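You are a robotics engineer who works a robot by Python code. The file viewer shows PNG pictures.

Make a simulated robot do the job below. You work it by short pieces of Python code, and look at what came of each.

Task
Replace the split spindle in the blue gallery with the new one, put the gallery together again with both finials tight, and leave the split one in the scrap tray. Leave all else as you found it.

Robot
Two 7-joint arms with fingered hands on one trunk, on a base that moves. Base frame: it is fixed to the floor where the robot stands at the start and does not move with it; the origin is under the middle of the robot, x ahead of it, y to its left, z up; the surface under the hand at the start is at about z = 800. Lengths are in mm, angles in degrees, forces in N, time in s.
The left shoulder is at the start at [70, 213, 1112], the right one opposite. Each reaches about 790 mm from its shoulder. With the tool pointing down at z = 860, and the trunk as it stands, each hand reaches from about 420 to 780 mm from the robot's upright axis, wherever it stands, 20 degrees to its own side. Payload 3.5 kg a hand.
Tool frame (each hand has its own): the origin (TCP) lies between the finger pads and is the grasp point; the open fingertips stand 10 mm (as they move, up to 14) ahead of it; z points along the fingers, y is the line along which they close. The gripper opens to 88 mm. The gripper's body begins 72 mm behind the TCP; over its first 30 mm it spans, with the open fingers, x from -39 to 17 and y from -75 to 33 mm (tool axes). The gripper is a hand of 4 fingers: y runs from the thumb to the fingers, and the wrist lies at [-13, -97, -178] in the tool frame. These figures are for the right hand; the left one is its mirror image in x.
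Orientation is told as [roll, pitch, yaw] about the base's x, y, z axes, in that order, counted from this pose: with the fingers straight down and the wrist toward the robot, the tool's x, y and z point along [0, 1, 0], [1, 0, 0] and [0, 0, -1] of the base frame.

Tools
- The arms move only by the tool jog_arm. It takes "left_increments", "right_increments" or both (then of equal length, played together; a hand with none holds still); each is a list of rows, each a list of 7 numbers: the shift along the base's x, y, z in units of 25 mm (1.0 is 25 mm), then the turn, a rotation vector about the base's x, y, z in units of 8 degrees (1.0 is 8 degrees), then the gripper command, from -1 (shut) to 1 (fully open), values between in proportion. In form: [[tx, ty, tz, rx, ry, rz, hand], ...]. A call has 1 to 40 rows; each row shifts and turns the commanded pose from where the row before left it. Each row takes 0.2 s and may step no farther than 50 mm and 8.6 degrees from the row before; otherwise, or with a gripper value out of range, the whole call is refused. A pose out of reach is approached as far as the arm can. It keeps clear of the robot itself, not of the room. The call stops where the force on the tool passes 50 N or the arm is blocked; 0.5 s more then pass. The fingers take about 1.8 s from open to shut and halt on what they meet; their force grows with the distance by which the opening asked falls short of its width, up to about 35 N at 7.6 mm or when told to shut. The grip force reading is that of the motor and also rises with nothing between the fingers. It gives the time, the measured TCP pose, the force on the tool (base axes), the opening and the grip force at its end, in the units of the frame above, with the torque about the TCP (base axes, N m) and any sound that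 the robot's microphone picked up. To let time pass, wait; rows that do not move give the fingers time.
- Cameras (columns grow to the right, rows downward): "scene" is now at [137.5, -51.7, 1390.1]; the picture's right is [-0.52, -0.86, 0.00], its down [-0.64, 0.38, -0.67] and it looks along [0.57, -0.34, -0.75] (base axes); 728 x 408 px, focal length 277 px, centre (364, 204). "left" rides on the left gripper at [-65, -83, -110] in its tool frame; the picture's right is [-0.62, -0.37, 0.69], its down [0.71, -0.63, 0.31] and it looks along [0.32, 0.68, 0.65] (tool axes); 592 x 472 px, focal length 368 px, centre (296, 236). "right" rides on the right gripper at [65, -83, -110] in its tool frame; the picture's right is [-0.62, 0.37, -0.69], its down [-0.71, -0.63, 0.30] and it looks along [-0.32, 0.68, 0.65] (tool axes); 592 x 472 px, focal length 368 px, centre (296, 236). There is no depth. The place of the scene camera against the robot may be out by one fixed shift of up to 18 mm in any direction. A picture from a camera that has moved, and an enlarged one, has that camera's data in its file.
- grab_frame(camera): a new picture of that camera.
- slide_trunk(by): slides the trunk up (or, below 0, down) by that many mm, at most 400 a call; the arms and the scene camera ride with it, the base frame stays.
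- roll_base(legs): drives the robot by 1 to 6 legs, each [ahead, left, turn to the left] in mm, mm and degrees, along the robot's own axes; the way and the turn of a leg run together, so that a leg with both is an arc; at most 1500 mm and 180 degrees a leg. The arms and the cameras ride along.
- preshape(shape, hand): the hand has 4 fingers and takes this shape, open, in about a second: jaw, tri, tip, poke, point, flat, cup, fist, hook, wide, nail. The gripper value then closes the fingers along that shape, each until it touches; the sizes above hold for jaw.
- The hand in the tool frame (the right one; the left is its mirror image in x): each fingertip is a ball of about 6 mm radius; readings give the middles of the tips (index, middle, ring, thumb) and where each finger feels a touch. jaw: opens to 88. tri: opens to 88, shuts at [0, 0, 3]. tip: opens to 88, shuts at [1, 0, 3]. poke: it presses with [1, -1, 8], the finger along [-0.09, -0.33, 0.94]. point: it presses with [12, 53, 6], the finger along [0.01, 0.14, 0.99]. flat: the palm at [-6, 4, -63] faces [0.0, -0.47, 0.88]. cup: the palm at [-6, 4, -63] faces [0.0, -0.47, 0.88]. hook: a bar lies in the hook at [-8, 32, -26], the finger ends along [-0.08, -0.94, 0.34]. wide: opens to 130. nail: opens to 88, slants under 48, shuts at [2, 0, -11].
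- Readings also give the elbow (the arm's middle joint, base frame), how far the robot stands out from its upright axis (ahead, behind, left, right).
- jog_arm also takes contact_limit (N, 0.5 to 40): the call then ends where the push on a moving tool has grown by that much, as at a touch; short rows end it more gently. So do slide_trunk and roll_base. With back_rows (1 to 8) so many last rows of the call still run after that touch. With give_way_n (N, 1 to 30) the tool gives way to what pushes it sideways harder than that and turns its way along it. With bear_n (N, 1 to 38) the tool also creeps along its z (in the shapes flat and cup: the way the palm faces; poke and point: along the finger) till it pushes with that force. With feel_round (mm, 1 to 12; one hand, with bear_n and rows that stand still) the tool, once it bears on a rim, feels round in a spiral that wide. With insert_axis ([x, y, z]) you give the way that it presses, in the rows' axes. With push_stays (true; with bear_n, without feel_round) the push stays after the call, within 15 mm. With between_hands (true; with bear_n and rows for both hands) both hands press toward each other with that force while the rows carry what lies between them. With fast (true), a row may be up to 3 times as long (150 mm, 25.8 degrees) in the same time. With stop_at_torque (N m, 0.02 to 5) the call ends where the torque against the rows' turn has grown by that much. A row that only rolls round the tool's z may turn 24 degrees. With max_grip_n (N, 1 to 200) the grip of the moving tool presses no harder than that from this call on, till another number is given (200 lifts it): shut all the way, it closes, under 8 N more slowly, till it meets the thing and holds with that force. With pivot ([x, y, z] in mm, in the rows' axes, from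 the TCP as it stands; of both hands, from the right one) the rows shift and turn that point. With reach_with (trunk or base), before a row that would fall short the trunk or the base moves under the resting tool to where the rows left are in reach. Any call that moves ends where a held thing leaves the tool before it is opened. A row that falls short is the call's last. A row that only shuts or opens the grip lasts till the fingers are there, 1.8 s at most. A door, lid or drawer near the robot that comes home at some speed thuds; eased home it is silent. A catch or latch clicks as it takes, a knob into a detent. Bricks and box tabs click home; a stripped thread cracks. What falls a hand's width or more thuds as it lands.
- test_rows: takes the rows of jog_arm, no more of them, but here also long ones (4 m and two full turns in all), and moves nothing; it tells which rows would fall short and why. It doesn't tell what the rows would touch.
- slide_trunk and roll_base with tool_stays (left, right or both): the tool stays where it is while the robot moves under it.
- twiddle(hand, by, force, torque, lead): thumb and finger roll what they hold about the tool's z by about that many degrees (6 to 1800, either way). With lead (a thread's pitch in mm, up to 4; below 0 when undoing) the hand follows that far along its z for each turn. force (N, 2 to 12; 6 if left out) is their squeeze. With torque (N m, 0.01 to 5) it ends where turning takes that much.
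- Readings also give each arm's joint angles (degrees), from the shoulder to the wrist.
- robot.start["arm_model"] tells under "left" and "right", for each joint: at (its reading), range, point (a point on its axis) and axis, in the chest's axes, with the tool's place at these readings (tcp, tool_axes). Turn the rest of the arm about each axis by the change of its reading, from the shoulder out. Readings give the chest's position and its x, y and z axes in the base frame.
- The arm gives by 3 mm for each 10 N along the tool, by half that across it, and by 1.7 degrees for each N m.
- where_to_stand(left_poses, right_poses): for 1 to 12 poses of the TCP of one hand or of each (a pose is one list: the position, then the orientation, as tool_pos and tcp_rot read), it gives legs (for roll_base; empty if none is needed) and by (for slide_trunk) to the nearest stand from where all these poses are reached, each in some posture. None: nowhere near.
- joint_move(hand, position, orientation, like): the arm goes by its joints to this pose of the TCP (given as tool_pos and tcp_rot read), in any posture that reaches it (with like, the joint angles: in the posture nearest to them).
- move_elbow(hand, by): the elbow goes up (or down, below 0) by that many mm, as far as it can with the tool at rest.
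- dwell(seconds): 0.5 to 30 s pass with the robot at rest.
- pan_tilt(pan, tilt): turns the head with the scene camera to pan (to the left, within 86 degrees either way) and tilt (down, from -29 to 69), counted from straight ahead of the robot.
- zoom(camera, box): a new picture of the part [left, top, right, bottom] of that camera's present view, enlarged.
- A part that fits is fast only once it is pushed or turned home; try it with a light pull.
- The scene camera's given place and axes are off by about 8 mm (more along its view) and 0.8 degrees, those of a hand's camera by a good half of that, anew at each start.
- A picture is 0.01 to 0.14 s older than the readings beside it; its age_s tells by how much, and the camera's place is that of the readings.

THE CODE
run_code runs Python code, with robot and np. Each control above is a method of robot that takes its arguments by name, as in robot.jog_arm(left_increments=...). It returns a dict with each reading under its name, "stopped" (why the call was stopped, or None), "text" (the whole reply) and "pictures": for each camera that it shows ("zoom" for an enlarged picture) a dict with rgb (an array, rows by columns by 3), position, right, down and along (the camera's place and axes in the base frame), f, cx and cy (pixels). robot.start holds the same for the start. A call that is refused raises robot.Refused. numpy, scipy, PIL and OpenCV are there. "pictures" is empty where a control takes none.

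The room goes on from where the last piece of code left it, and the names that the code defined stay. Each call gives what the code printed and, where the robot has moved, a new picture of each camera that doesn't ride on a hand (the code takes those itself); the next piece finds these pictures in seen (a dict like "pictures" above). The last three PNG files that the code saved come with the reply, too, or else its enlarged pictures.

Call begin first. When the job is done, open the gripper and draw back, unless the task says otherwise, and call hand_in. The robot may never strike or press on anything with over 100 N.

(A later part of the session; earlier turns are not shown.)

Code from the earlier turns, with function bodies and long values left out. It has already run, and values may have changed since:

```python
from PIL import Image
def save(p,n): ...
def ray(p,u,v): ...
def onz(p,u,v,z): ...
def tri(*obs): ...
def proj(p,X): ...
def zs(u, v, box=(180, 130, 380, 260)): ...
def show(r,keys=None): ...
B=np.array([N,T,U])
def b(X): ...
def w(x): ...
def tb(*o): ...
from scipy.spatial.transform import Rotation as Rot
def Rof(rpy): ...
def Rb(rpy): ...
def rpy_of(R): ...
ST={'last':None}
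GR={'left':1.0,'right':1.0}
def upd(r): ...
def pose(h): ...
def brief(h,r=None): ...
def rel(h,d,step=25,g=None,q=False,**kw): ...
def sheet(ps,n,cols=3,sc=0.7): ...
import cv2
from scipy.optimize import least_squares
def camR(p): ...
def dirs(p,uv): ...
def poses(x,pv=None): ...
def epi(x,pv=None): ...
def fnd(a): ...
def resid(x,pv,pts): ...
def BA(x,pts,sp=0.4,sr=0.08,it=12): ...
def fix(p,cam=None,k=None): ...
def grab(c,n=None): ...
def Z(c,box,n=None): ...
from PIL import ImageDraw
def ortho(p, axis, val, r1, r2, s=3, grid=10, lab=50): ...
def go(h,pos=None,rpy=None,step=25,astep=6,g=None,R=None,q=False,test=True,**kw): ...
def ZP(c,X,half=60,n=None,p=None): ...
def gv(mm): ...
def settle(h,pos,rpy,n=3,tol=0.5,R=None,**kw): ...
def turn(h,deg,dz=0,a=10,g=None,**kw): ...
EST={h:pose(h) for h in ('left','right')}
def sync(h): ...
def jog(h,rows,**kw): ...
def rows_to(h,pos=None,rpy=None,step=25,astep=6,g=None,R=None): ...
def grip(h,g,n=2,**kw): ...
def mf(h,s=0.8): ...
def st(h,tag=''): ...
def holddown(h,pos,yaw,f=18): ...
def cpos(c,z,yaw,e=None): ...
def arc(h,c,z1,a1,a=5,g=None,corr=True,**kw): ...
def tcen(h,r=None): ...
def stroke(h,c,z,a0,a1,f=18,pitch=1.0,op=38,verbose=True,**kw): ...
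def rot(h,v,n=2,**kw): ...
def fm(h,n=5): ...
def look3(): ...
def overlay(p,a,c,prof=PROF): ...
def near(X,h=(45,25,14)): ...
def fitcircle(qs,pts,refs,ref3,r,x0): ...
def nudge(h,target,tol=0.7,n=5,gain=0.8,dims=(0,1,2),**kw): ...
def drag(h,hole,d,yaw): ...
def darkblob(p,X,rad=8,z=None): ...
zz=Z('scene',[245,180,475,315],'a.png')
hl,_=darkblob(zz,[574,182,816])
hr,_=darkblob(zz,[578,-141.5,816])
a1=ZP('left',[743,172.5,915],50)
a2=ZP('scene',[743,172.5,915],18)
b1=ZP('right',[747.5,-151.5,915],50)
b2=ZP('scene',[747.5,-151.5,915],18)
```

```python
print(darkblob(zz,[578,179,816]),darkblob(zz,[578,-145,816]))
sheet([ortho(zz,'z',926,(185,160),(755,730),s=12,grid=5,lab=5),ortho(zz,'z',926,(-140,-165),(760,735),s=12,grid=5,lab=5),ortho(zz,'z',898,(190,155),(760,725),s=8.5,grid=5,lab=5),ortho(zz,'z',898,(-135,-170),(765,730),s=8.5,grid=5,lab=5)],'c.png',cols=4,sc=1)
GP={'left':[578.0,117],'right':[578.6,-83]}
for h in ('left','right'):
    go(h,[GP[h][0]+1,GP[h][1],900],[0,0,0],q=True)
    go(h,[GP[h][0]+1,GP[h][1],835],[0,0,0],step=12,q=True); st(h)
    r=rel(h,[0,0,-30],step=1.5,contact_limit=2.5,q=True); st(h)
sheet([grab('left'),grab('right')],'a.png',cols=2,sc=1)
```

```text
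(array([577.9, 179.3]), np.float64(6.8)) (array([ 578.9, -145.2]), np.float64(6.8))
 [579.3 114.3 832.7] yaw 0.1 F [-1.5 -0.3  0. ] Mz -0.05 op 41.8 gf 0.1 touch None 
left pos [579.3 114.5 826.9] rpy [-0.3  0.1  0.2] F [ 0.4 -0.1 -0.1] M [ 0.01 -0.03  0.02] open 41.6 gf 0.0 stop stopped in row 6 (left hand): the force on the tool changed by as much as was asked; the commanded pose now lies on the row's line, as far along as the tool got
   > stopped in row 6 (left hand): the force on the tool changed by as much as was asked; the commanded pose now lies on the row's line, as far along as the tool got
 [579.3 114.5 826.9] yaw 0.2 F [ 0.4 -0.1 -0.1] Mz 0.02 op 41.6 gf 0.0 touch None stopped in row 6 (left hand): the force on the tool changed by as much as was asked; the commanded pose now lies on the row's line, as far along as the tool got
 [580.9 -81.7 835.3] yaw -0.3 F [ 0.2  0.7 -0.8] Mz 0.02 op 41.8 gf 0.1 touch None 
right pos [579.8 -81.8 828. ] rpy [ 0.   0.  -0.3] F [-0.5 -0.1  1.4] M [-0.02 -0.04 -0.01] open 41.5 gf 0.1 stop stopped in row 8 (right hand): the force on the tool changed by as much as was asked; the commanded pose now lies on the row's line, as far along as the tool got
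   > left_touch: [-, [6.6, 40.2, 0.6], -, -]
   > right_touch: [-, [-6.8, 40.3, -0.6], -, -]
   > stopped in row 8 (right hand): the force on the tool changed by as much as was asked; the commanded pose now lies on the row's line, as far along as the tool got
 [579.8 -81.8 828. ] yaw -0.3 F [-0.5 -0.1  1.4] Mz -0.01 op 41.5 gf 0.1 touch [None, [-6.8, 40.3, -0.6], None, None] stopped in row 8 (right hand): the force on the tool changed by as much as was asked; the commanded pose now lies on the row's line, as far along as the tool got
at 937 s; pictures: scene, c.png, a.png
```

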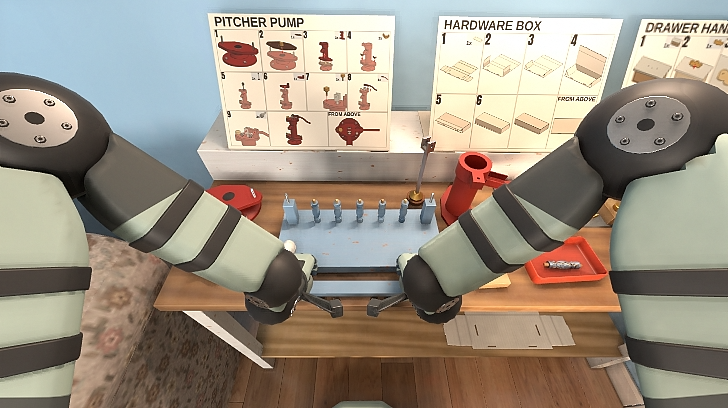

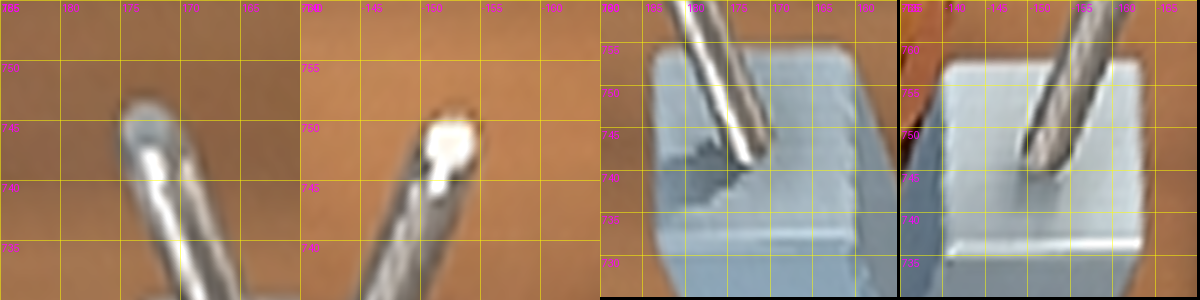

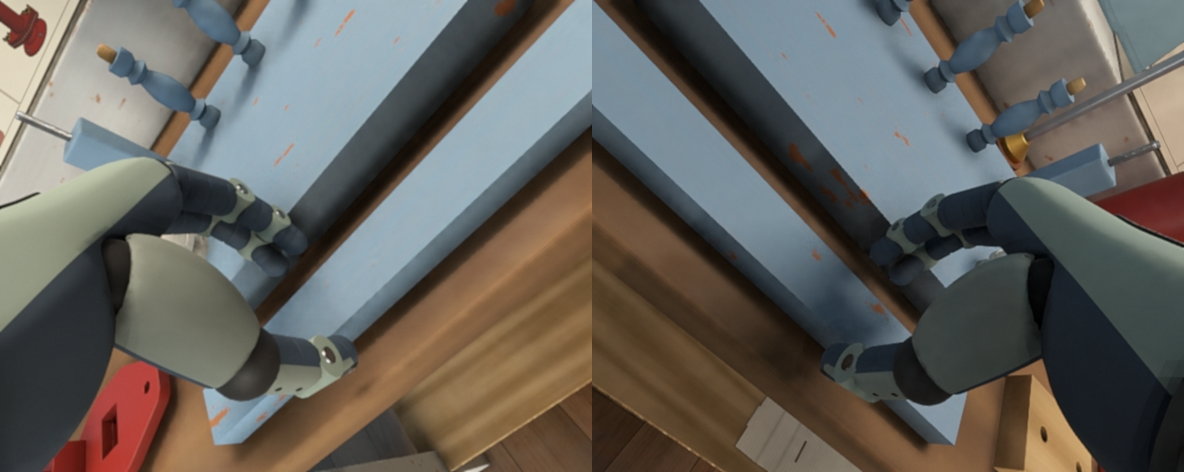

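```python
def jog2(rl,rr,**kw):
    r=upd(robot.jog_arm(left_increments=rl,right_increments=rr,**kw))
    for h,rows in (('left',rl),('right',rr)):
        GR[h]=rows[-1][6]; p,R=EST[h];pm,Rm=pose(h)
        for row in rows:
            p=p+25*np.array(row[:3]);R=Rot.from_rotvec(np.radians(8*np.array(row[3:6]))).as_matrix()@R
        dr=Rot.from_matrix(Rm@R.T).as_rotvec()
        if r['stopped'] or any(k in kw for k in ('bear_n','give_way_n','pivot')) or np.linalg.norm(pm-p)>4: EST[h]=(pm,Rm)
        else: EST[h]=(p+0.25*(pm-p),Rot.from_rotvec(0.25*dr).as_matrix()@R)
    return r
def rel2(dl,dr=None,step=5,g=None,rl=(0,0,0),rr=(0,0,0),n=None,**kw):
    dl=np.array(dl,float);dr=dl if dr is None else np.array(dr,float)
    n=n or int(max(1,np.ceil(max(np.linalg.norm(dl),np.linalg.norm(dr))/step)))
    mk=lambda d,r_,h:[[*map(float,w(d)/n/25),*map(float,w(r_)/n/8),float(GR[h] if g is None else g)]]*n
    r=jog2(mk(dl,rl,'left'),mk(dr,rr,'right'),**kw)
    if r['stopped']: print('STOP',r['stopped'][:110])
    return r
def st2():
    r=ST['last']
    for h in ('left','right'):
        p,R=pose(h); print(' ',h[0],b(p),rpy_of(B@R).round(1),'F',b(r.get(h+'_mean force',r[h+'_ft_force'])),'op',r[h+'_opening'],'gf',r[h+'_grasp_force'],r.get(h+'_touch'))
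    print('  t',r['clock'])
rel2([-3,0,2],g=gv(36),n=3); st2()
rel2([0,0,-11],step=1.5,contact_limit=2.5); st2()
rel2([-6,0,0],step=1.5,contact_limit=3); st2()
sheet([grab('left'),grab('right')],'a.png',cols=2,sc=1)
```

```text
l [574.8 115.7 829.3] [-0.3  0.2  0.1] F [-0.1 -0.5  0.2] op 32.4 gf 0.0 None
  r [577.1 -82.4 828.3] [ 0.   0.1 -0.3] F [ 0.4 -0.  -0.8] op 32.2 gf 0.0 None
  t 938.0
  l [575.  116.4 817.9] [-0.3  0.1  0.2] F [-1.1  0.6  0.7] op 35.3 gf 0.1 [None, [7.0, 42.8, -9.8], None, None]
  r [575.6 -82.9 818. ] [ 0.   0.1 -0.3] F [-0.3 -0.3 -0.3] op 34.3 gf 0.0 [None, [-7.2, 43.5, -10.0], None, None]
  t 940.7
  l [570.1 113.2 818.5] [-0.3  0.2  0.2] F [0.6 0.  0.3] op 36.2 gf 0.0 None
  r [570.8 -82.4 819.1] [ 0.   0.1 -0.3] F [-0.3  0.4 -0.6] op 34.5 gf 0.1 None
  t 942.0
at 942 s; pictures: scene, a.png
```

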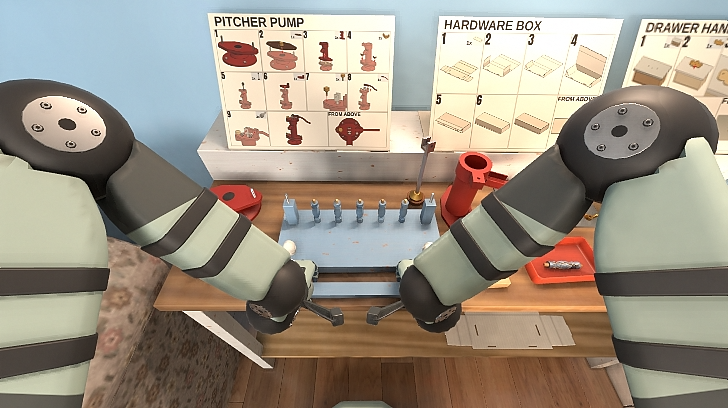

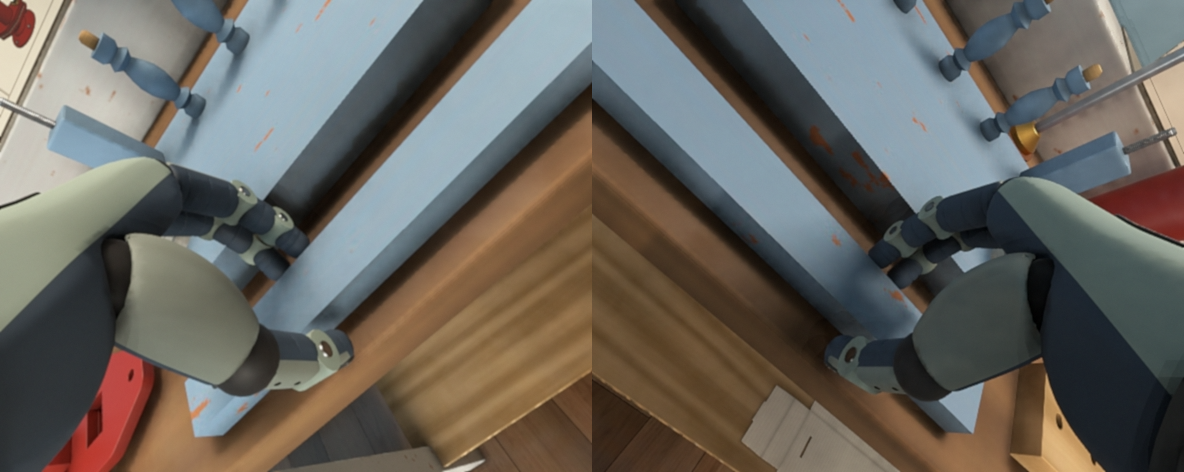

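```python
rel2([-3,0,0],step=1.5,contact_limit=3); st2()
for h in ('left','right'):
    r=rel(h,[0,0,-12],step=1,contact_limit=2.5,q=True)
st2(); print(ST['last']['left_fingertips'],ST['last']['right_fingertips'])
pl=grab('left');pr=grab('right')
sheet([pl,pr],'a.png',cols=2,sc=1)
sheet([ortho(pl,'z',816,(230,0),(630,530),s=3),ortho(pr,'z',816,(30,-200),(630,530),s=3)],'b.png',cols=2,sc=0.9)
```

```text
l [566.3 114.9 819. ] [-0.3  0.2  0.1] F [-0.1  0.2 -0.6] op 36.2 gf 0.0 None
  r [567.6 -82.3 818.2] [ 0.   0.1 -0.3] F [ 0.5 -0.2 -0.6] op 34.5 gf 0.1 None
  t 942.8
left pos [565.5 115.7 810. ] rpy [-0.3  0.2  0.2] F [-0.7  0.4  1.2] M [-0.02 -0.01  0.01] open 35.7 gf 0.1 stop stopped in row 12 (left hand): the force on the tool changed by as much as was asked; the commanded pose now lies on the row's line, as far along as the tool got
   > stopped in row 12 (left hand): the force on the tool changed by as much as was asked; the commanded pose now lies on the row's line, as far along as the tool got
right pos [569.  -82.5 809.8] rpy [ 0.   0.1 -0.3] F [ 0.3 -0.3  1.1] M [ 0.   -0.01  0.  ] open 34.5 gf 0.0 stop stopped in row 10 (right hand): the force on the tool changed by as much as was asked; the commanded pose now lies on the row's line, as far along as the tool got
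   > right_touch: [[9.6, 24.8, 10.2], [-11.7, 22.9, 9.5], -, -]
   > stopped in row 10 (right hand): the force on the tool changed by as much as was asked; the commanded pose now lies on the row's line, as far along as the tool got
  l [566.7 114.4 810.7] [-0.3  0.2  0.2] F [ 1.1  0.  -0.2] op 35.7 gf 0.0 None
  r [569.  -82.5 809.8] [ 0.   0.1 -0.3] F [ 0.3 -0.3  1.1] op 34.5 gf 0.0 [[9.6, 24.8, 10.2], [-11.7, 22.9, 9.5], None, None]
  t 948.1
[[-6.8, 23.3, 3.0], [6.1, 23.3, 3.0], [21.6, -6.2, -46.1], [-0.5, -24.4, 3.1]] [[6.6, 24.2, 3.9], [-8.1, 22.9, 4.2], [-21.2, -5.2, -47.2], [-0.5, -23.4, 2.6]]
at 948 s; pictures: scene, a.png, b.png
```

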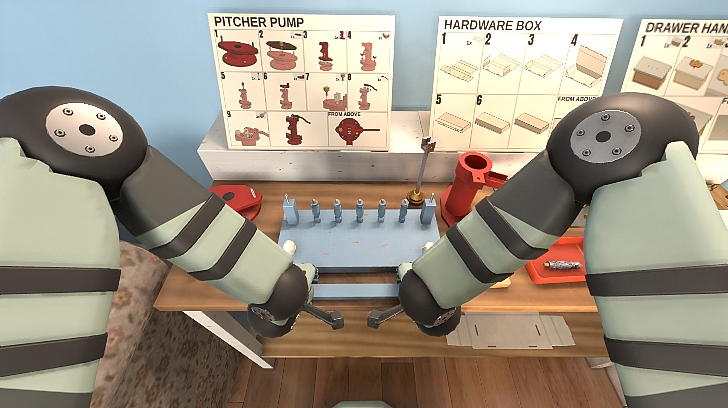

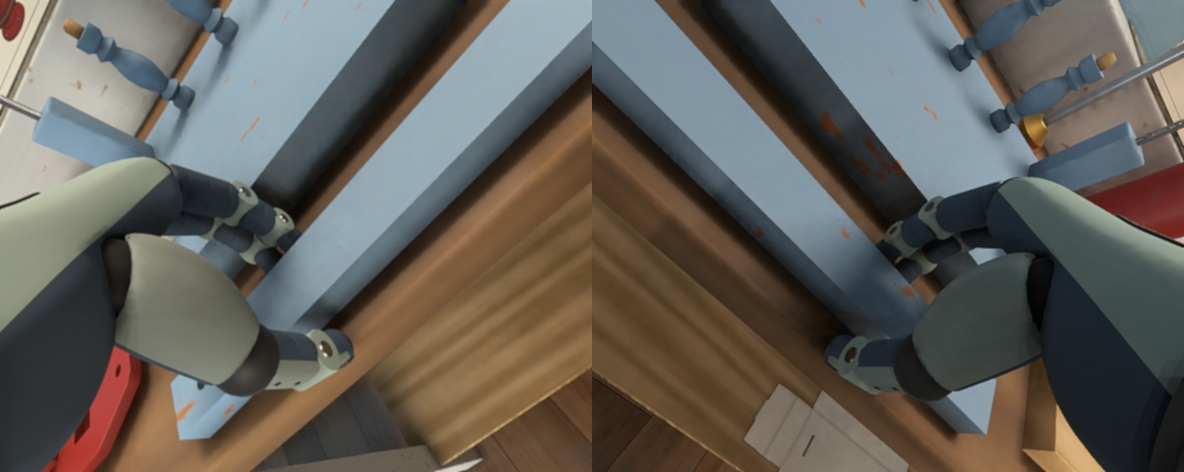

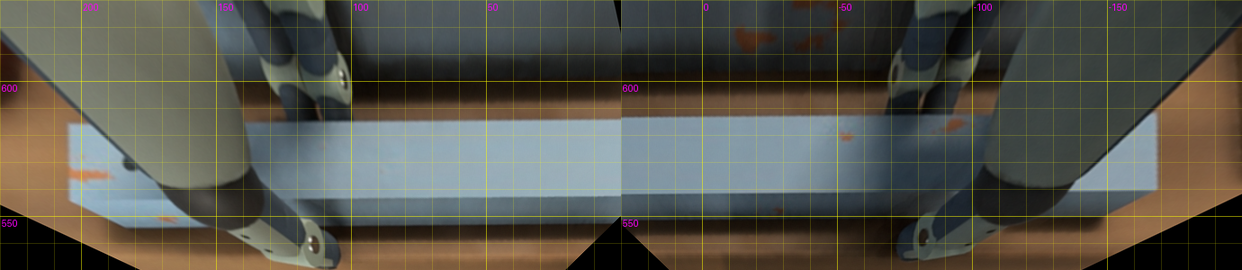

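```python
rel2([2,0,0],n=2)
rel2([0,0,0],g=-1,n=5,max_grip_n=12); st2()
G0=(grab('left'),grab('right')); P0=(pose('left'),pose('right'))
rel2([0,0,10],step=2.5); st2()
G1=(grab('left'),grab('right'))
upd(robot.dwell(seconds=10)); st2()
G2=(grab('left'),grab('right'))
sheet([*G0,*G1,*G2],'a.png',cols=2,sc=0.9)
```

```text
l [567.2 115.  810.8] [-0.3  0.2  0.2] F [0.3 0.1 0.1] op 24.2 gf 12.0 [[-7.0, 14.3, 3.1], [6.9, 14.3, 2.9], None, [0.4, -13.5, 1.6]]
  r [569.5 -83.  808.9] [ 0.   0.1 -0.3] F [ 0.4 -0.2  2. ] op 22.9 gf 11.5 [[7.4, 13.8, 4.1], [-7.0, 13.4, 3.0], None, [-0.1, -15.1, 3.3]]
  t 951.0
  l [567.3 114.4 820.1] [-0.3  0.2  0.2] F [-0.6  1.6 -0.3] op 24.2 gf 12.0 [[-7.4, 13.6, 2.9], [7.1, 14.1, 3.4], None, [0.3, -13.5, 2.7]]
  r [569.1 -81.7 820.7] [ 0.   0.1 -0.3] F [-0.1 -1.8  0. ] op 23.1 gf 11.6 [[6.5, 13.3, 2.9], [-7.3, 14.2, 3.4], None, [-0.1, -15.6, 2.2]]
  t 952.3
  l [567.5 114.3 820. ] [-0.3  0.2  0.2] F [ 0.2  1.4 -0.5] op 23.3 gf 11.9 [[-6.8, 14.1, 2.4], [8.0, 14.2, 2.7], None, [0.2, -13.7, 1.8]]
  r [569.3 -81.9 821. ] [ 0.   0.1 -0.3] F [-0.2 -1.4 -0.6] op 22.9 gf 12.3 [[8.1, 12.7, 2.5], [-7.7, 12.9, 3.0], None, [0.0, -14.8, 1.8]]
  t 962.3
at 962 s; pictures: scene, a.png
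```

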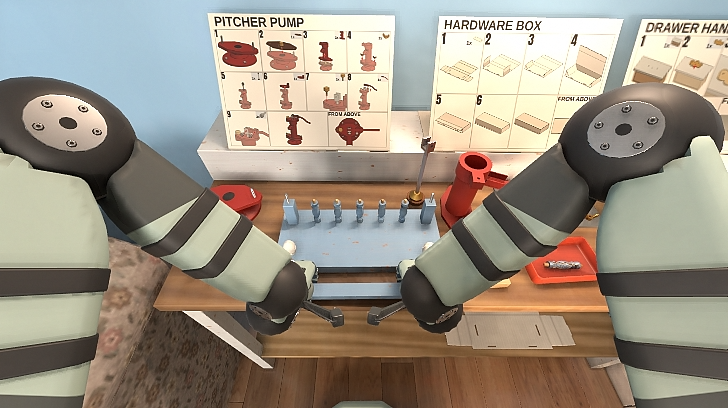

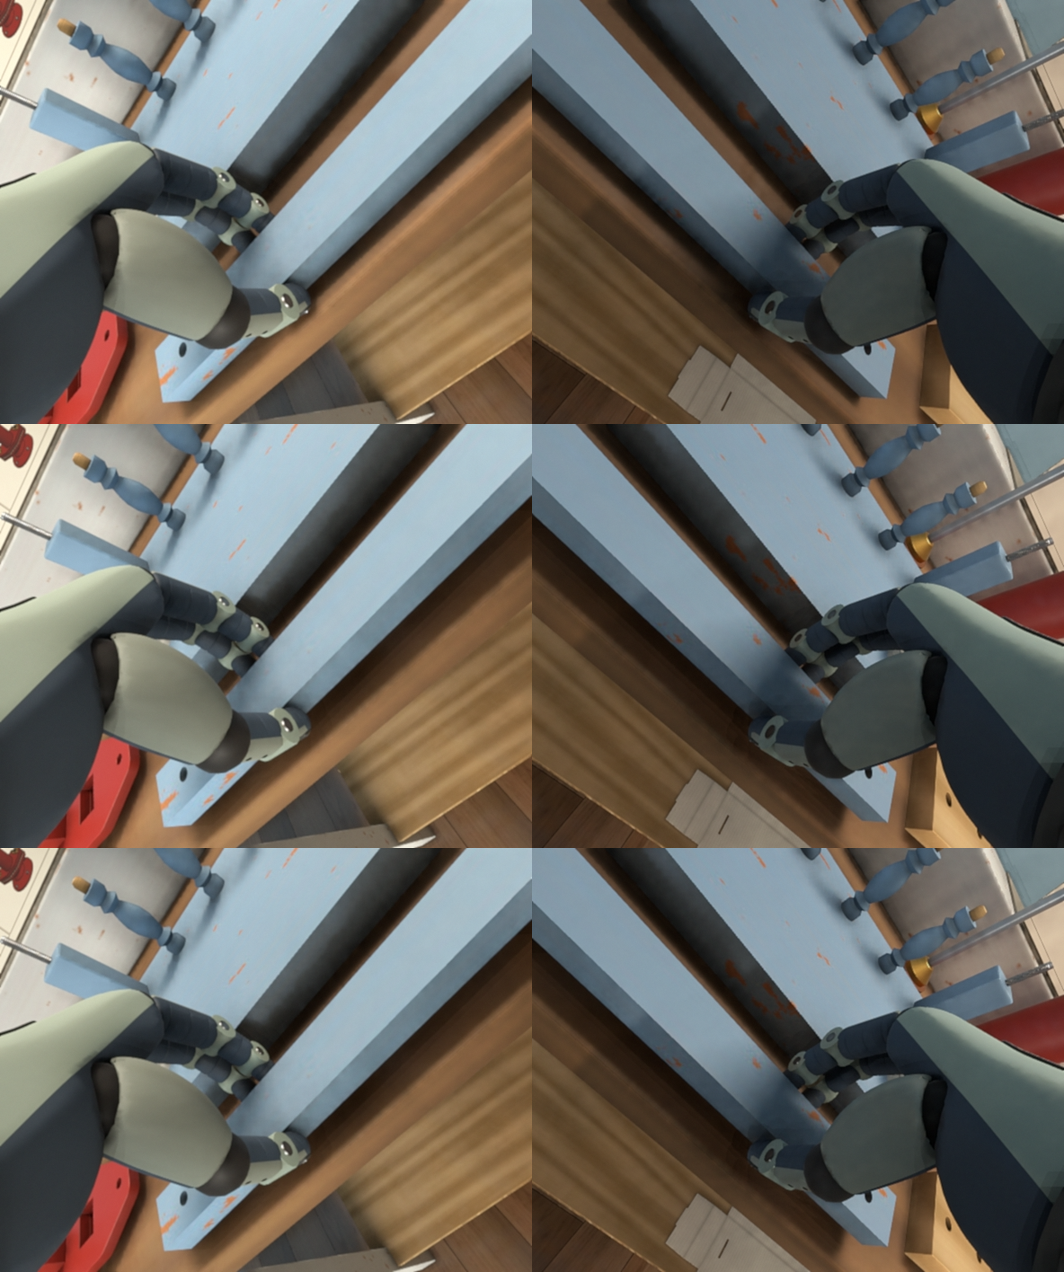

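```python
from scipy.ndimage import map_coordinates,gaussian_filter
def rail_edges(h):
    s=1 if h=='left' else -1
    E=[]
    for a,c in [(14,0),(-14,0),(-14,-16)]:
        E.append(([a,s*-30,c],[a,s*70,c],25))
    E.append(([-14,s*163,-16],[-14,s*183,-16],8))
    E.append(([-12,s*185,0],[12,s*185,0],8)); E.append(([-14,s*185,-2],[-14,s*185,-14],6))
    return E
def Tm(x): return Rot.from_rotvec(np.radians(x[3:])).as_matrix(),np.array(x[:3])
def projv(p,X):
    d=X@B-p['position'];z=d@p['along']; return np.c_[p['cx']+p['f']*(d@p['right'])/z,p['cy']+p['f']*(d@p['down'])/z]
def edgefit(vs,x0,rs=(8,4,2.5),prior=(20,20,20,10,10,10)):
    x=np.array(x0,float)
    ims=[gaussian_filter(p['rgb'].astype(float),(0.8,0.8,0)) for p,_ in vs]
    for Rr in rs:
        obs=[]
        for (p,E),im in zip(vs,ims):
            R,t=Tm(x)
            for a,c,n in E:
                a=np.array(a,float);c=np.array(c,float);P=a+(c-a)*np.linspace(0,1,n)[:,None]
                u=projv(p,P@R.T+t);d=u[-1]-u[0];d/=np.linalg.norm(d);nr=np.array([-d[1],d[0]])
                ss=np.arange(-Rr-1,Rr+1.01,0.25);H,W=im.shape[:2]
                for Pi,ui in zip(P,u):
                    if not(Rr+2<ui[0]<W-Rr-2 and Rr+2<ui[1]<H-Rr-2): continue
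                    pr_=0
                    for o in (-1.5,0,1.5):
                        q=ui+o*d+ss[:,None]*nr-.5; pr_=pr_+np.stack([map_coordinates(im[...,k],[q[:,1],q[:,0]],order=1) for k in range(3)],1)
                    g=gaussian_filter(np.linalg.norm(np.gradient(pr_/3,axis=0),axis=1),2)[4:-4];k=np.argmax(g)
                    if g[k]>0.35 and 0<k<len(g)-1: obs.append((p,Pi,ui+ss[4:-4][k]*nr,nr))
        def res(y):
            R,t=Tm(y); return np.r_[[(projv(p,(R@P+t)[None])[0]-u)@nr for p,P,u,nr in obs],(y-x0)/prior]
        o=least_squares(res,x,loss='cauchy',f_scale=0.5);x=o.x
    return x,np.median(np.abs(o.fun)),len(obs)
def drawrail(p,x):
    im=Image.fromarray(p['rgb']);d=ImageDraw.Draw(im);R,t=Tm(x)
    for a,c in [(14,0),(-14,0),(-14,-16)]:
        P=np.array([[a,y,c] for y in np.linspace(-185,185,75)])@R.T+t; ok=(P@B-p['position'])@p['along']>20
        for u in projv(p,P[ok]): d.ellipse([u[0]-1.5,u[1]-1.5,u[0]+.5,u[1]+.5],fill=(255,0,0))
    for s in (1,-1):
        P=np.array([[3.5*np.cos(a),162*s+3.5*np.sin(a),0] for a in np.linspace(0,6.3,20)])@R.T+t
        if ((P@B-p['position'])@p['along']>20).all(): d.line([tuple(u-.5) for u in projv(p,P)],fill=(255,255,0))
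    return np.array(im)
def railin(h,p,x0):
    x,e,n=edgefit([(p,rail_edges(h))],x0); R,t=Tm(x); s=1 if h=='left' else -1
    tp,tR=p['tcp']; g=(B@tR).T@(R@[0,s*100,0]+t-B@tp)
    print(h,'x',x.round(2),'e %.2f'%e,n,'hole',(R@[0,s*162,0]+t).round(1),'in tool',g.round(1)); return x
out=[]
for G,z in ((G0,816),(G1,826),(G2,826)):
    for h,p in zip(('left','right'),G):
        x=railin(h,p,[568.5,18.5,z,0,0,0.5]); out.append(drawrail(p,x))
sheet(out[4:],'a.png',cols=2,sc=1)
```

```text
left x [5.6761e+02 1.6800e+01 8.1765e+02 2.1000e-01 4.0000e-01 4.4000e-01] e 0.00 88 hole [566.4 178.8 818.2] in tool [ 1.8 -0.4 -7.2]
right x [ 5.7028e+02  1.8220e+01  8.1641e+02 -1.6000e-01  1.9000e-01  1.3000e-01] e 0.02 87 hole [ 570.6 -143.8  816.9] in tool [ 1.2  1.  -7.8]
left x [ 5.6729e+02  1.5460e+01  8.2715e+02 -2.0000e-01  5.5000e-01  6.4000e-01] e 0.01 87 hole [565.5 177.4 826.6] in tool [ 1.  -1.1 -6.7]
right x [ 5.6808e+02  1.7870e+01  8.2813e+02 -4.9000e-01  4.7000e-01  6.1000e-01] e 0.02 86 hole [ 569.8 -144.1  829.5] in tool [-0.4  0.1 -8.3]
left x [ 5.6758e+02  1.5540e+01  8.2702e+02 -3.1000e-01  3.5000e-01  6.1000e-01] e 0.02 87 hole [565.8 177.5 826.1] in tool [ 1.2 -1.  -6.5]
right x [ 5.6824e+02  1.8000e+01  8.2806e+02 -6.9000e-01  3.0000e-01  5.2000e-01] e 0.03 86 hole [ 569.7 -144.   830. ] in tool [-0.1 -0.2 -8.3]
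at 962 s; pictures: a.png
```

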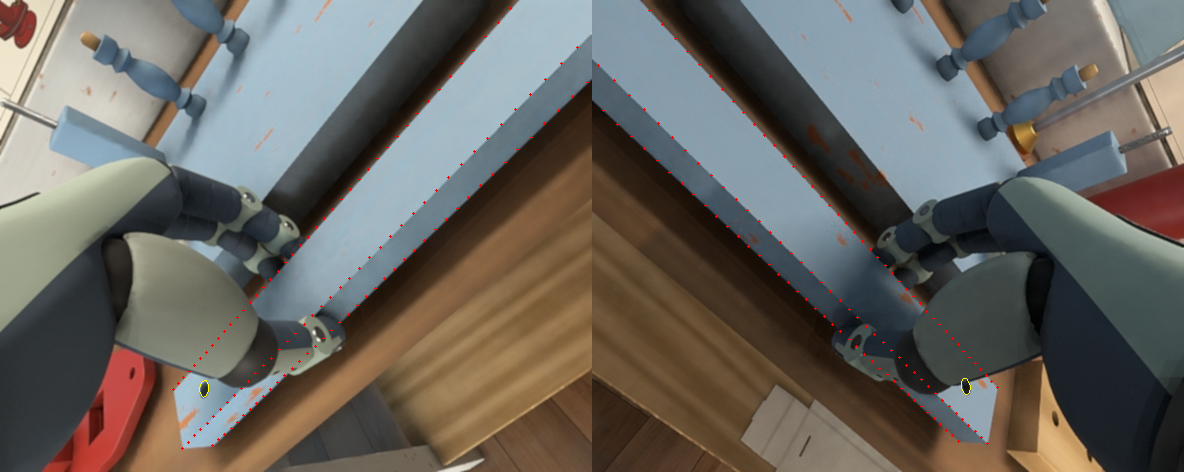

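```python
np.set_printoptions(suppress=True)
def guess():
    pl=B@pose('left')[0];pr=B@pose('right')[0];m=(pl+pr)/2;d=pl-pr
    return [m[0]-0.5,m[1]+0.5,m[2]+7.4,np.degrees(d[2]/d[1])-0.3,0.4,-np.degrees(d[0]/d[1])]
def check():
    G=(grab('left'),grab('right')); xs=[railin(h,p,guess()) for h,p in zip(('left','right'),G)]
    return G,xs
r=rel2([0,0,70],step=8); st2(); G,xs=check()
if not r['stopped']:
    r=rel2([115,-6,55],step=9); st2(); G,xs=check()
sheet([drawrail(p,x) for p,x in zip(G,xs)],'a.png',cols=2,sc=1)
```

```text
l [568.6 113.5 891.5] [-0.3  0.2  0.2] F [ 0.3  2.4 -0.5] op 23.4 gf 11.9 [[-7.1, 13.8, 3.6], [6.8, 14.3, 3.6], None, [1.1, -13.7, 1.9]]
  r [569.9 -82.7 892.2] [ 0.   0.1 -0.3] F [-0.5 -2.5 -0.8] op 22.9 gf 12.2 [[8.1, 13.1, 3.0], [-7.5, 13.3, 2.8], None, [0.7, -15.1, 2.0]]
  t 964.7
left x [569.1   15.41 897.62   0.23  -0.12   0.37] e 0.02 87 hole [568.1 177.4 898.3] in tool [ 1.9 -0.1 -6.5]
right x [569.08  16.89 897.4   -0.45  -0.14   0.01] e 0.02 81 hole [ 569.1 -145.1  898.7] in tool [-0.4 -0.8 -6. ]
  l [682.9 108.  945. ] [-0.3  0.2  0.1] F [ 0.8 -0.7  0. ] op 22.6 gf 12.2 [[-6.6, 13.5, 3.4], [8.2, 13.7, 2.6], None, [0.0, -13.8, 1.7]]
  r [684.7 -90.1 948.5] [ 0.1  0.2 -0.1] F [-0.9  0.1  0. ] op 22.4 gf 12.5 [[7.5, 13.3, 3.2], [-7.0, 13.3, 3.0], None, [1.1, -14.9, 2.2]]
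  t 968.3
left x [685.34   9.92 951.89  -0.83   0.05   0.25] e 0.03 87 hole [684.6 171.9 949.6] in tool [ 1.8  2.  -5.5]
right x [684.36  10.89 953.1   -1.1    0.14   0.05] e 0.05 86 hole [ 684.5 -151.1  956.2] in tool [ 1.  -0.3 -6.5]
at 968 s; pictures: scene, a.png
```

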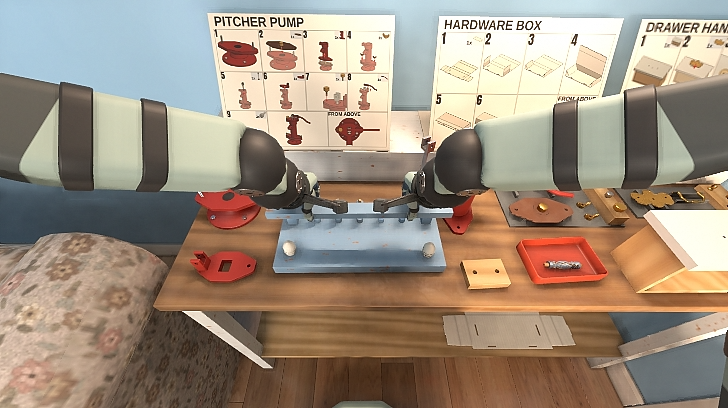

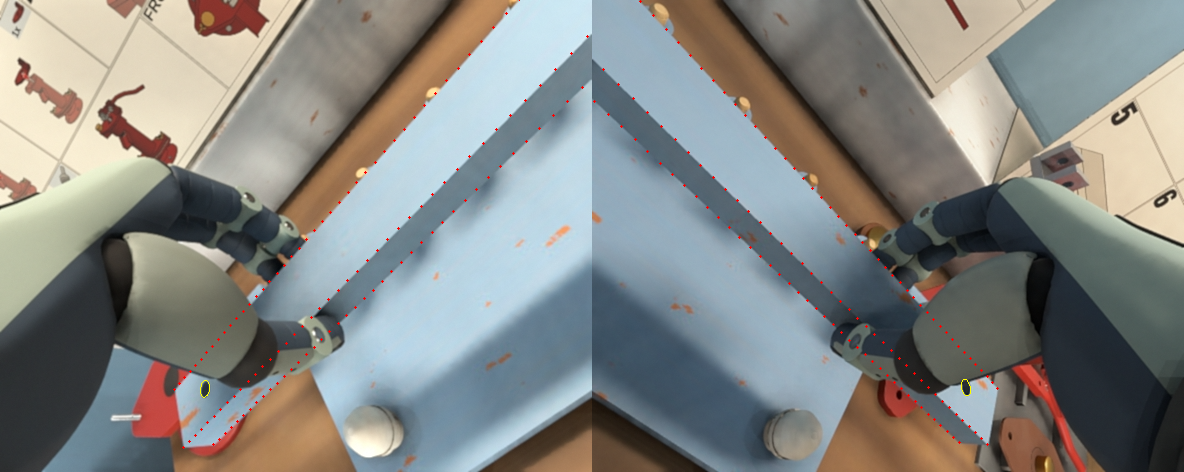

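```python
def holes(xs):
    out=[]
    for x,s in zip(xs,(1,-1)):
        R,t=Tm(x); out.append(R@[0,s*162,0]+t)
    return out
def movehl(dl,dr,**kw):
    dl=np.array(dl,float);dr=np.array(dr,float);m=(dl+dr)/2;d=(dl-dr)/2*100/162;d[1]=0
    return rel2(m+d,m-d,**kw)
STUD=[np.array([743.6,172.6]),np.array([747.2,-151.7])]
H=holes(xs)
r=movehl(np.r_[STUD[0],950]-H[0],np.r_[STUD[1],950]-H[1],step=6,contact_limit=3); st2(); G,xs=check()
sheet([drawrail(p,x) for p,x in zip(G,xs)],'a.png',cols=2,sc=1)
sl=ZP('scene',[743,172,925],25);sr=ZP('scene',[747,-152,925],25); sheet([sl,sr],'b.png',cols=2,sc=0.9)
```

```text
l [743.7 109.3 945.5] [-0.3  0.2  0.1] F [-0.3 -2.4 -1. ] op 23.9 gf 12.0 [[-7.1, 14.0, 3.3], [7.3, 14.1, 3.1], None, [-0.1, -13.7, 2.7]]
  r [748.3 -88.6 943.2] [ 0.1  0.2 -0.1] F [-0.4  3.2 -1.1] op 22.4 gf 12.1 [[7.0, 13.3, 3.1], [-7.3, 12.7, 2.4], None, [0.1, -15.1, 2.1]]
  t 971.9
left x [745.39   9.46 952.66   0.91  -0.32   1.3 ] e 0.03 88 hole [741.7 171.4 955.2] in tool [ 0.  -0.6 -8.7]
right x [745.88  14.4  951.34   0.05   0.05   0.71] e 0.04 85 hole [ 747.9 -147.6  951.2] in tool [ 3.1 -1.2 -8. ]
at 972 s; pictures: scene, a.png, b.png
```

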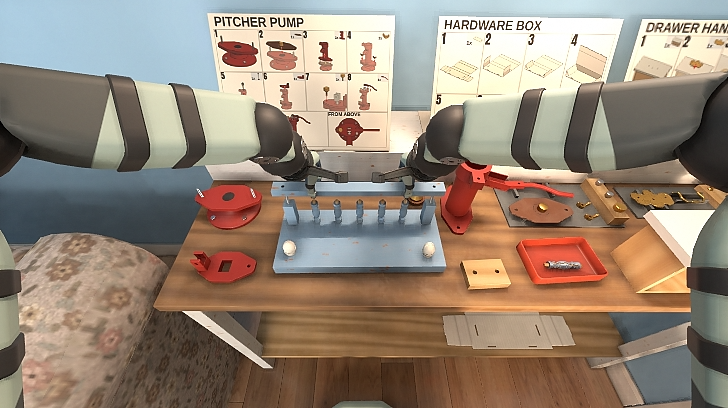

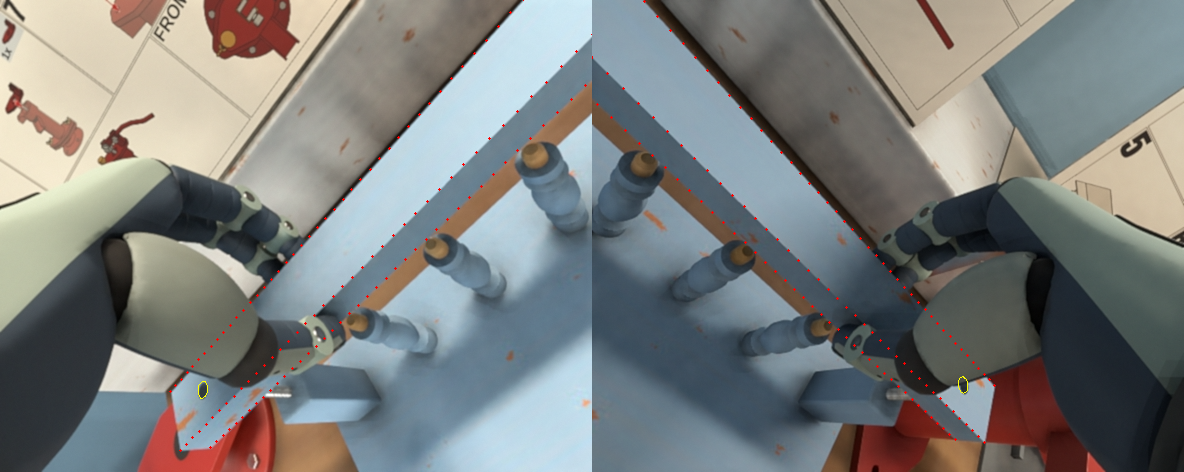

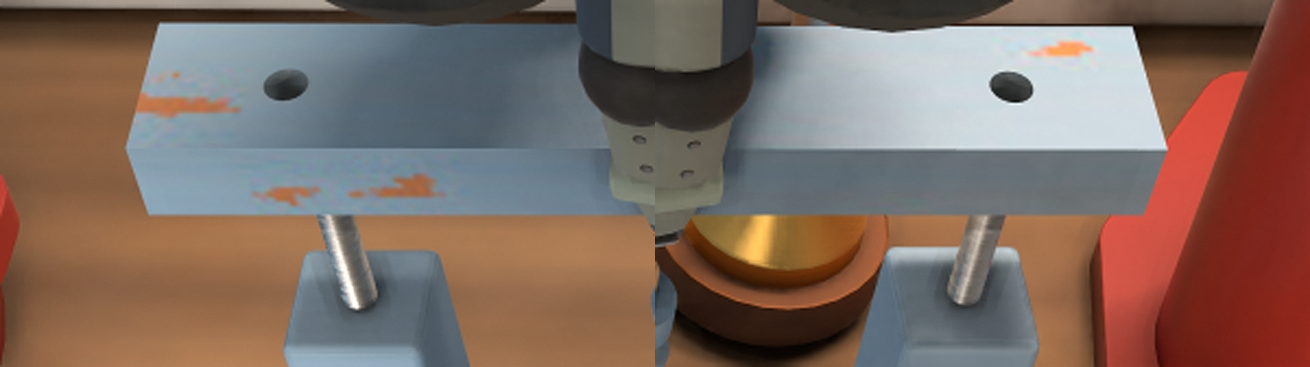

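```python
def vplane(p,c,zr=(965,885),half=18,s=8):
    o=B@p['position'];d=np.array(c)-o[:2];d/=np.linalg.norm(d);e=np.array([d[1],-d[0]]) # e: picture right
    a=(np.arange(int(2*half*s))+.5)/s-half;z=zr[0]-(np.arange(int((zr[0]-zr[1])*s))+.5)/s
    A,Zz=np.meshgrid(a,z);X=np.stack([c[0]+A*e[0],c[1]+A*e[1],Zz],-1)
    u=projv(p,X.reshape(-1,3)).reshape(*A.shape,2)-.5
    return cv2.remap(p['rgb'],u[...,0].astype('f4'),u[...,1].astype('f4'),cv2.INTER_CUBIC),e,a,z
def holepix(p,X):
    c,dia=darkblob(p,X,rad=6); return c,dia
def measure(name='a.png',zt=None):
    ims=[];res=[]
    zt=zt or (pose('left')[0][2]+7,pose('right')[0][2]+7)
    for h,c,z_ in zip(('left','right'),STUD,zt):
        vs=[ZP(h,[*c,925],62),ZP('scene',[*c,925],25)];A=[];y=[];rays=[]
        for p in vs:
            im,e,a,z=vplane(p,c)
            hc,dia=holepix(p,[*c,z_]);X=np.r_[hc,z_];o=B@p['position']
            d=np.array([-e[1],e[0]]);k=((c-o[:2])@d)/((X[:2]-o[:2])@d);ho=(o[:2]+k*(X[:2]-o[:2])-c)@e
            band=im[(z<904)&(z>899.5)].astype(float).mean(0);g=gaussian_filter(np.linalg.norm(np.gradient(band,axis=0),axis=1),1.2)
            cand=np.arange(-2,2,0.05);sc_=[min(np.interp(q-3,a,g),np.interp(q+3,a,g))+0.2*(np.interp(q-3,a,g)+np.interp(q+3,a,g)) for q in cand];so=cand[np.argmax(sc_)]
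            I=Image.fromarray(im);dr=ImageDraw.Draw(I)
            for q,col in ((ho,(255,255,0)),(so-3,(255,0,0)),(so+3,(255,0,0))):
                for yy in range(0,I.height,8): dr.line([(q+18)*8,yy,(q+18)*8,yy+3],fill=col)
            ims.append(np.array(I));A.append(e);y.append(ho-so);rays.append((p,*proj(p,w(X))))
            print('  ',h,p['cam'],'hole %.2f stud %.2f dia %.1f'%(ho,so,dia))
        off=np.linalg.solve(np.array(A),np.array(y)); X,_=tb(*rays); print(h,'offset hole-stud',off.round(2),'hole 3d',X); res.append(np.r_[off,X[2]])
    sheet(ims,name,cols=4,sc=1); return res
M=measure()
```

```text
left left hole -1.18 stud -0.20 dia 4.1
   left scene hole -1.70 stud 0.25 dia 5.2
left offset hole-stud [0.27 2.21] hole 3d [742.7 174.  951.8]
   right right hole -5.38 stud 0.30 dia 11.7
   right scene hole -1.84 stud 0.45 dia 6.9
right offset hole-stud [ 6.92 -0.24] hole 3d [ 753.1 -151.8  945.9]
at 972 s; pictures: a.png
```

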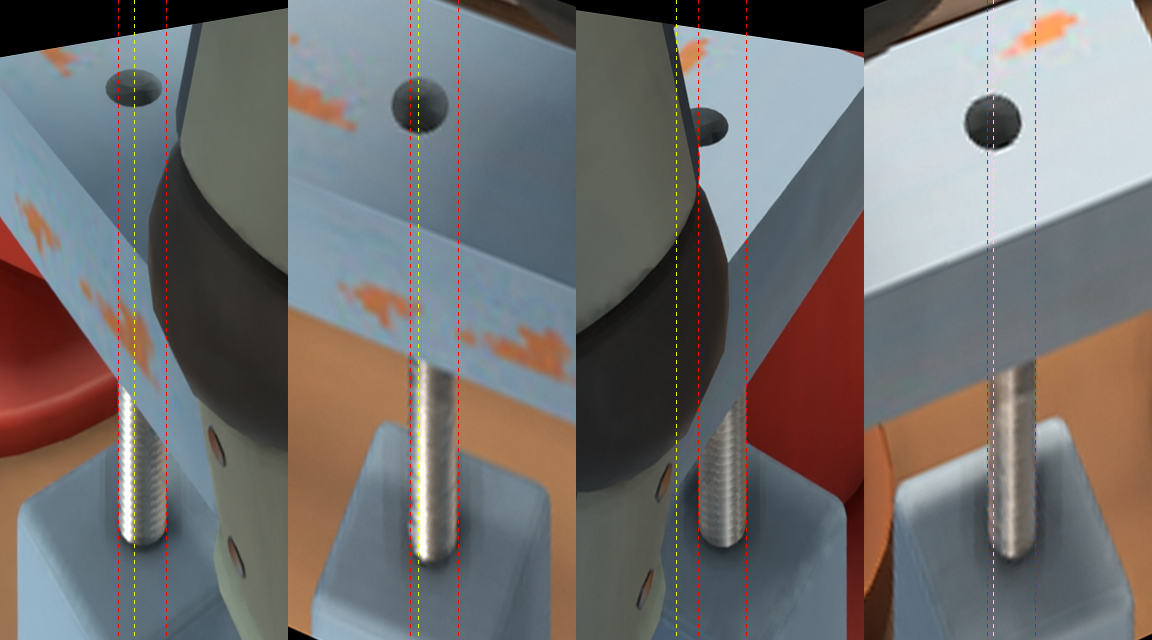

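```python
def holepix(p,X):
    rad=12;s=10;im=ortho(p,'z',X[2],(X[1]+rad,X[1]-rad),(X[0]+rad,X[0]-rad),s=s,grid=0).astype(np.float32).mean(2)
    im=cv2.GaussianBlur(im,(0,0),1.0);yy,xx=np.mgrid[40:200,40:200].astype(np.float32);S=0
    for a in np.linspace(0,2*np.pi,48,endpoint=False):
        f=lambda r:cv2.remap(im,xx+np.float32(r*s*np.cos(a)),yy+np.float32(r*s*np.sin(a)),cv2.INTER_LINEAR)
        S=S+np.clip(f(3.75)-f(3.25),-20,60)
    i,j=np.unravel_index(np.argmax(S),S.shape)
    return np.array([X[0]+rad-(yy[i,j]+.5)/s,X[1]+rad-(xx[i,j]+.5)/s]),S.max()/48
M=measure()
```

```text
left left hole -1.31 stud -0.20 dia 47.4
   left scene hole -1.50 stud 0.25 dia 49.0
left offset hole-stud [-0.12  1.84] hole 3d [742.4 173.6 953.4]
   right right hole -2.23 stud 0.30 dia 36.4
   right scene hole -1.98 stud 0.45 dia 60.0
right offset hole-stud [1.78 1.91] hole 3d [ 748.8 -150.1  949.3]
at 972 s; pictures: a.png
```

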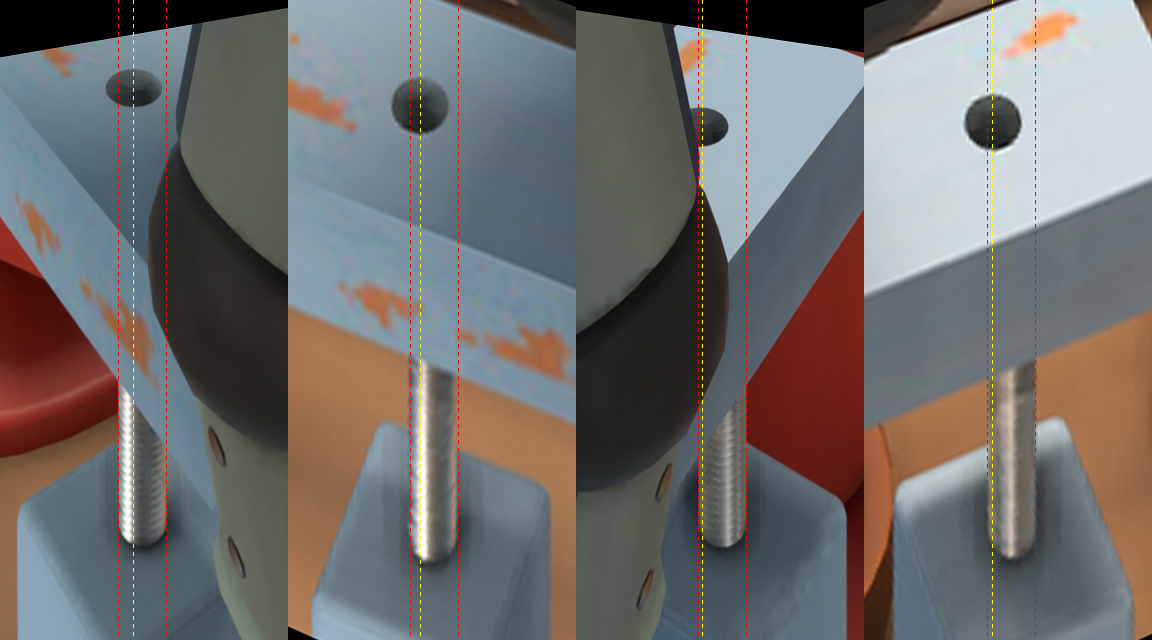

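```python
def corr(M,z,gain=1,**kw):
    return movehl(np.r_[-gain*M[0][:2],z-M[0][2]],np.r_[-gain*M[1][:2],z-M[1][2]],**kw)
r=corr(M,945,step=1.5,contact_limit=2.5); st2(); M=measure()
```

```text
l [743.5 106.9 938.1] [-0.3  0.2  0.1] F [0.7 0.1 0. ] op 23.9 gf 12.1 [[-6.4, 14.3, 2.7], [7.6, 14.0, 2.8], None, [-0.5, -14.2, 2.5]]
  r [745.1 -91.2 938.3] [ 0.   0.2 -0.2] F [-0.2  1.2 -0.9] op 22.5 gf 12.4 [[7.3, 12.3, 4.2], [-7.1, 12.7, 2.8], None, [0.9, -15.5, 1.5]]
  t 973.5
   left left hole -1.41 stud 0.45 dia 52.9
   left scene hole 0.30 stud 0.20 dia 51.9
left offset hole-stud [-3.14 -1.37] hole 3d [741.4 171.5 943.6]
   right right hole 2.81 stud 1.15 dia 41.7
   right scene hole 1.24 stud 0.45 dia 60.0
right offset hole-stud [-1.96 -0.09] hole 3d [ 743.7 -151.6  947. ]
at 973 s; pictures: scene, a.png
```

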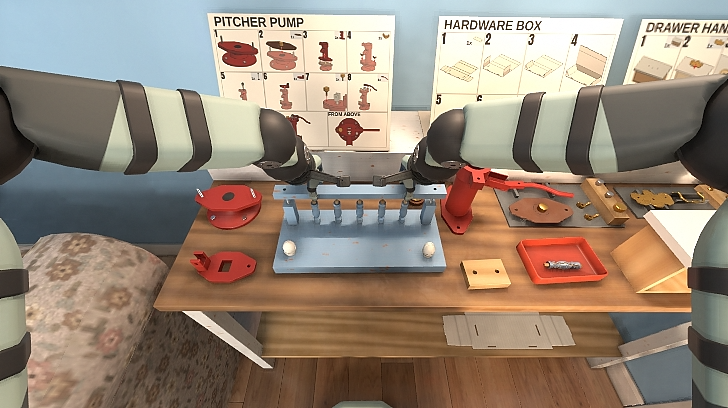

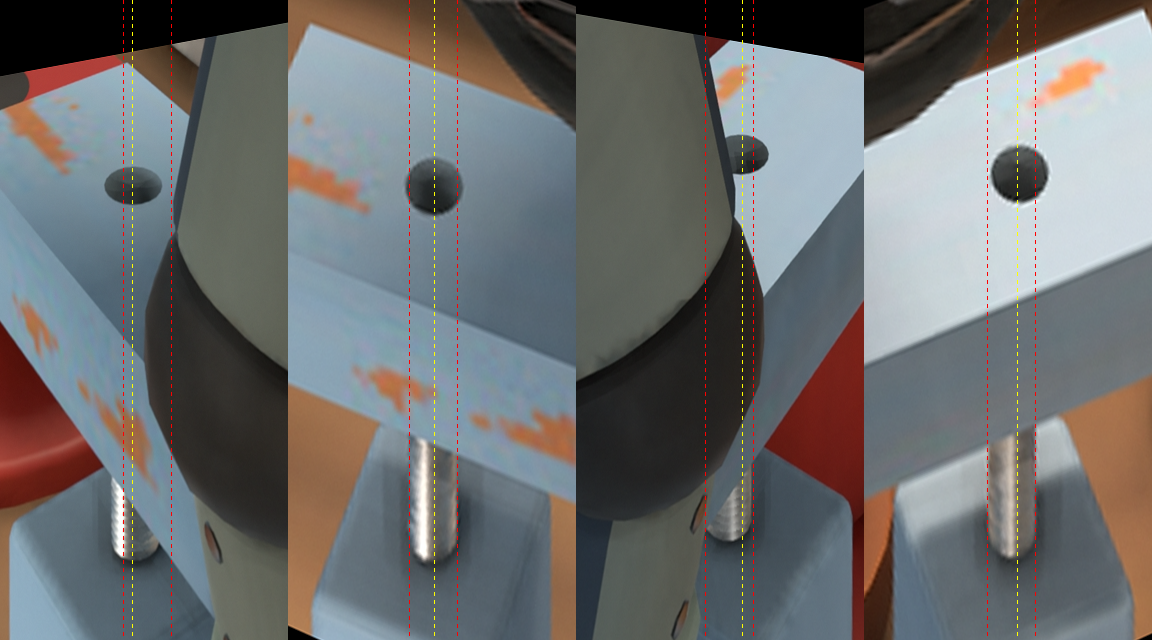

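```python
import inspect
def measure(name='a.png',zt=None):
    ims=[];res=[]
    zt=zt or (pose('left')[0][2]+7,pose('right')[0][2]+7)
    for h,c,z_ in zip(('left','right'),STUD,zt):
        vs=[ZP(h,[*c,922],62),ZP('scene',[*c,922],25)];A=[];y=[];rays=[]
        for p in vs:
            im,e,a,z=vplane(p,c)
            hc,dia=holepix(p,[*c,z_]);X=np.r_[hc,z_];o=B@p['position']
            d=np.array([-e[1],e[0]]);k=((c-o[:2])@d)/((X[:2]-o[:2])@d);ho=(o[:2]+k*(X[:2]-o[:2])-c)@e
            band=im[(z<900)&(z>897.3)].astype(float).mean(0);g=gaussian_filter(np.linalg.norm(np.gradient(band,axis=0),axis=1),1.2)
            cand=np.arange(-2.5,2.5,0.05);sc_=[min(np.interp(q-2.9,a,g),np.interp(q+2.9,a,g))+0.2*(np.interp(q-2.9,a,g)+np.interp(q+2.9,a,g)) for q in cand];so=cand[np.argmax(sc_)]
            I=Image.fromarray(im);dr=ImageDraw.Draw(I)
            for q,col in ((ho,(255,255,0)),(so-3,(255,0,0)),(so+3,(255,0,0))):
                for yy in range(0,I.height,8): dr.line([(q+18)*8,yy,(q+18)*8,yy+3],fill=col)
            ims.append(np.array(I));A.append(e);y.append(ho-so);rays.append((p,*proj(p,w(X))))
            print('  ',h,p['cam'],'hole %.2f stud %.2f q %.1f'%(ho,so,dia))
        off=np.linalg.solve(np.array(A),np.array(y)); X,_=tb(*rays); print(h,'offset hole-stud',off.round(2),'hole 3d',X); res.append(np.r_[off,X[2]])
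    sheet(ims,name,cols=4,sc=1); return res
r=movehl([0.5,0.2,0.3],[1.9,0.2,-2.6],n=2,contact_limit=2.5); st2(); M=measure()
```

```text
l [743.8 106.9 938.2] [-0.3  0.2  0.2] F [ 1.6 -0.7 -1.2] op 23.9 gf 12.3 [[-7.3, 13.8, 2.9], [7.5, 14.1, 3.2], None, [0.2, -14.0, 2.3]]
  r [746.3 -91.  936.3] [ 0.1  0.2 -0.1] F [-1.   0.4 -0.8] op 22.4 gf 11.9 [[7.0, 13.0, 3.7], [-7.6, 12.8, 3.4], None, [0.5, -15.1, 1.7]]
  t 974.2
   left left hole -1.58 stud -0.85 q 50.5
   left scene hole 0.27 stud 0.35 q 51.6
left offset hole-stud [-1.1  -0.35] hole 3d [741.2 171.4 944.5]
   right right hole -1.07 stud -2.30 q 39.0
   right scene hole 0.49 stud 0.55 q 60.0
right offset hole-stud [-2.04  0.87] hole 3d [ 749.2 -153.   940.5]
at 974 s; pictures: scene, a.png
```

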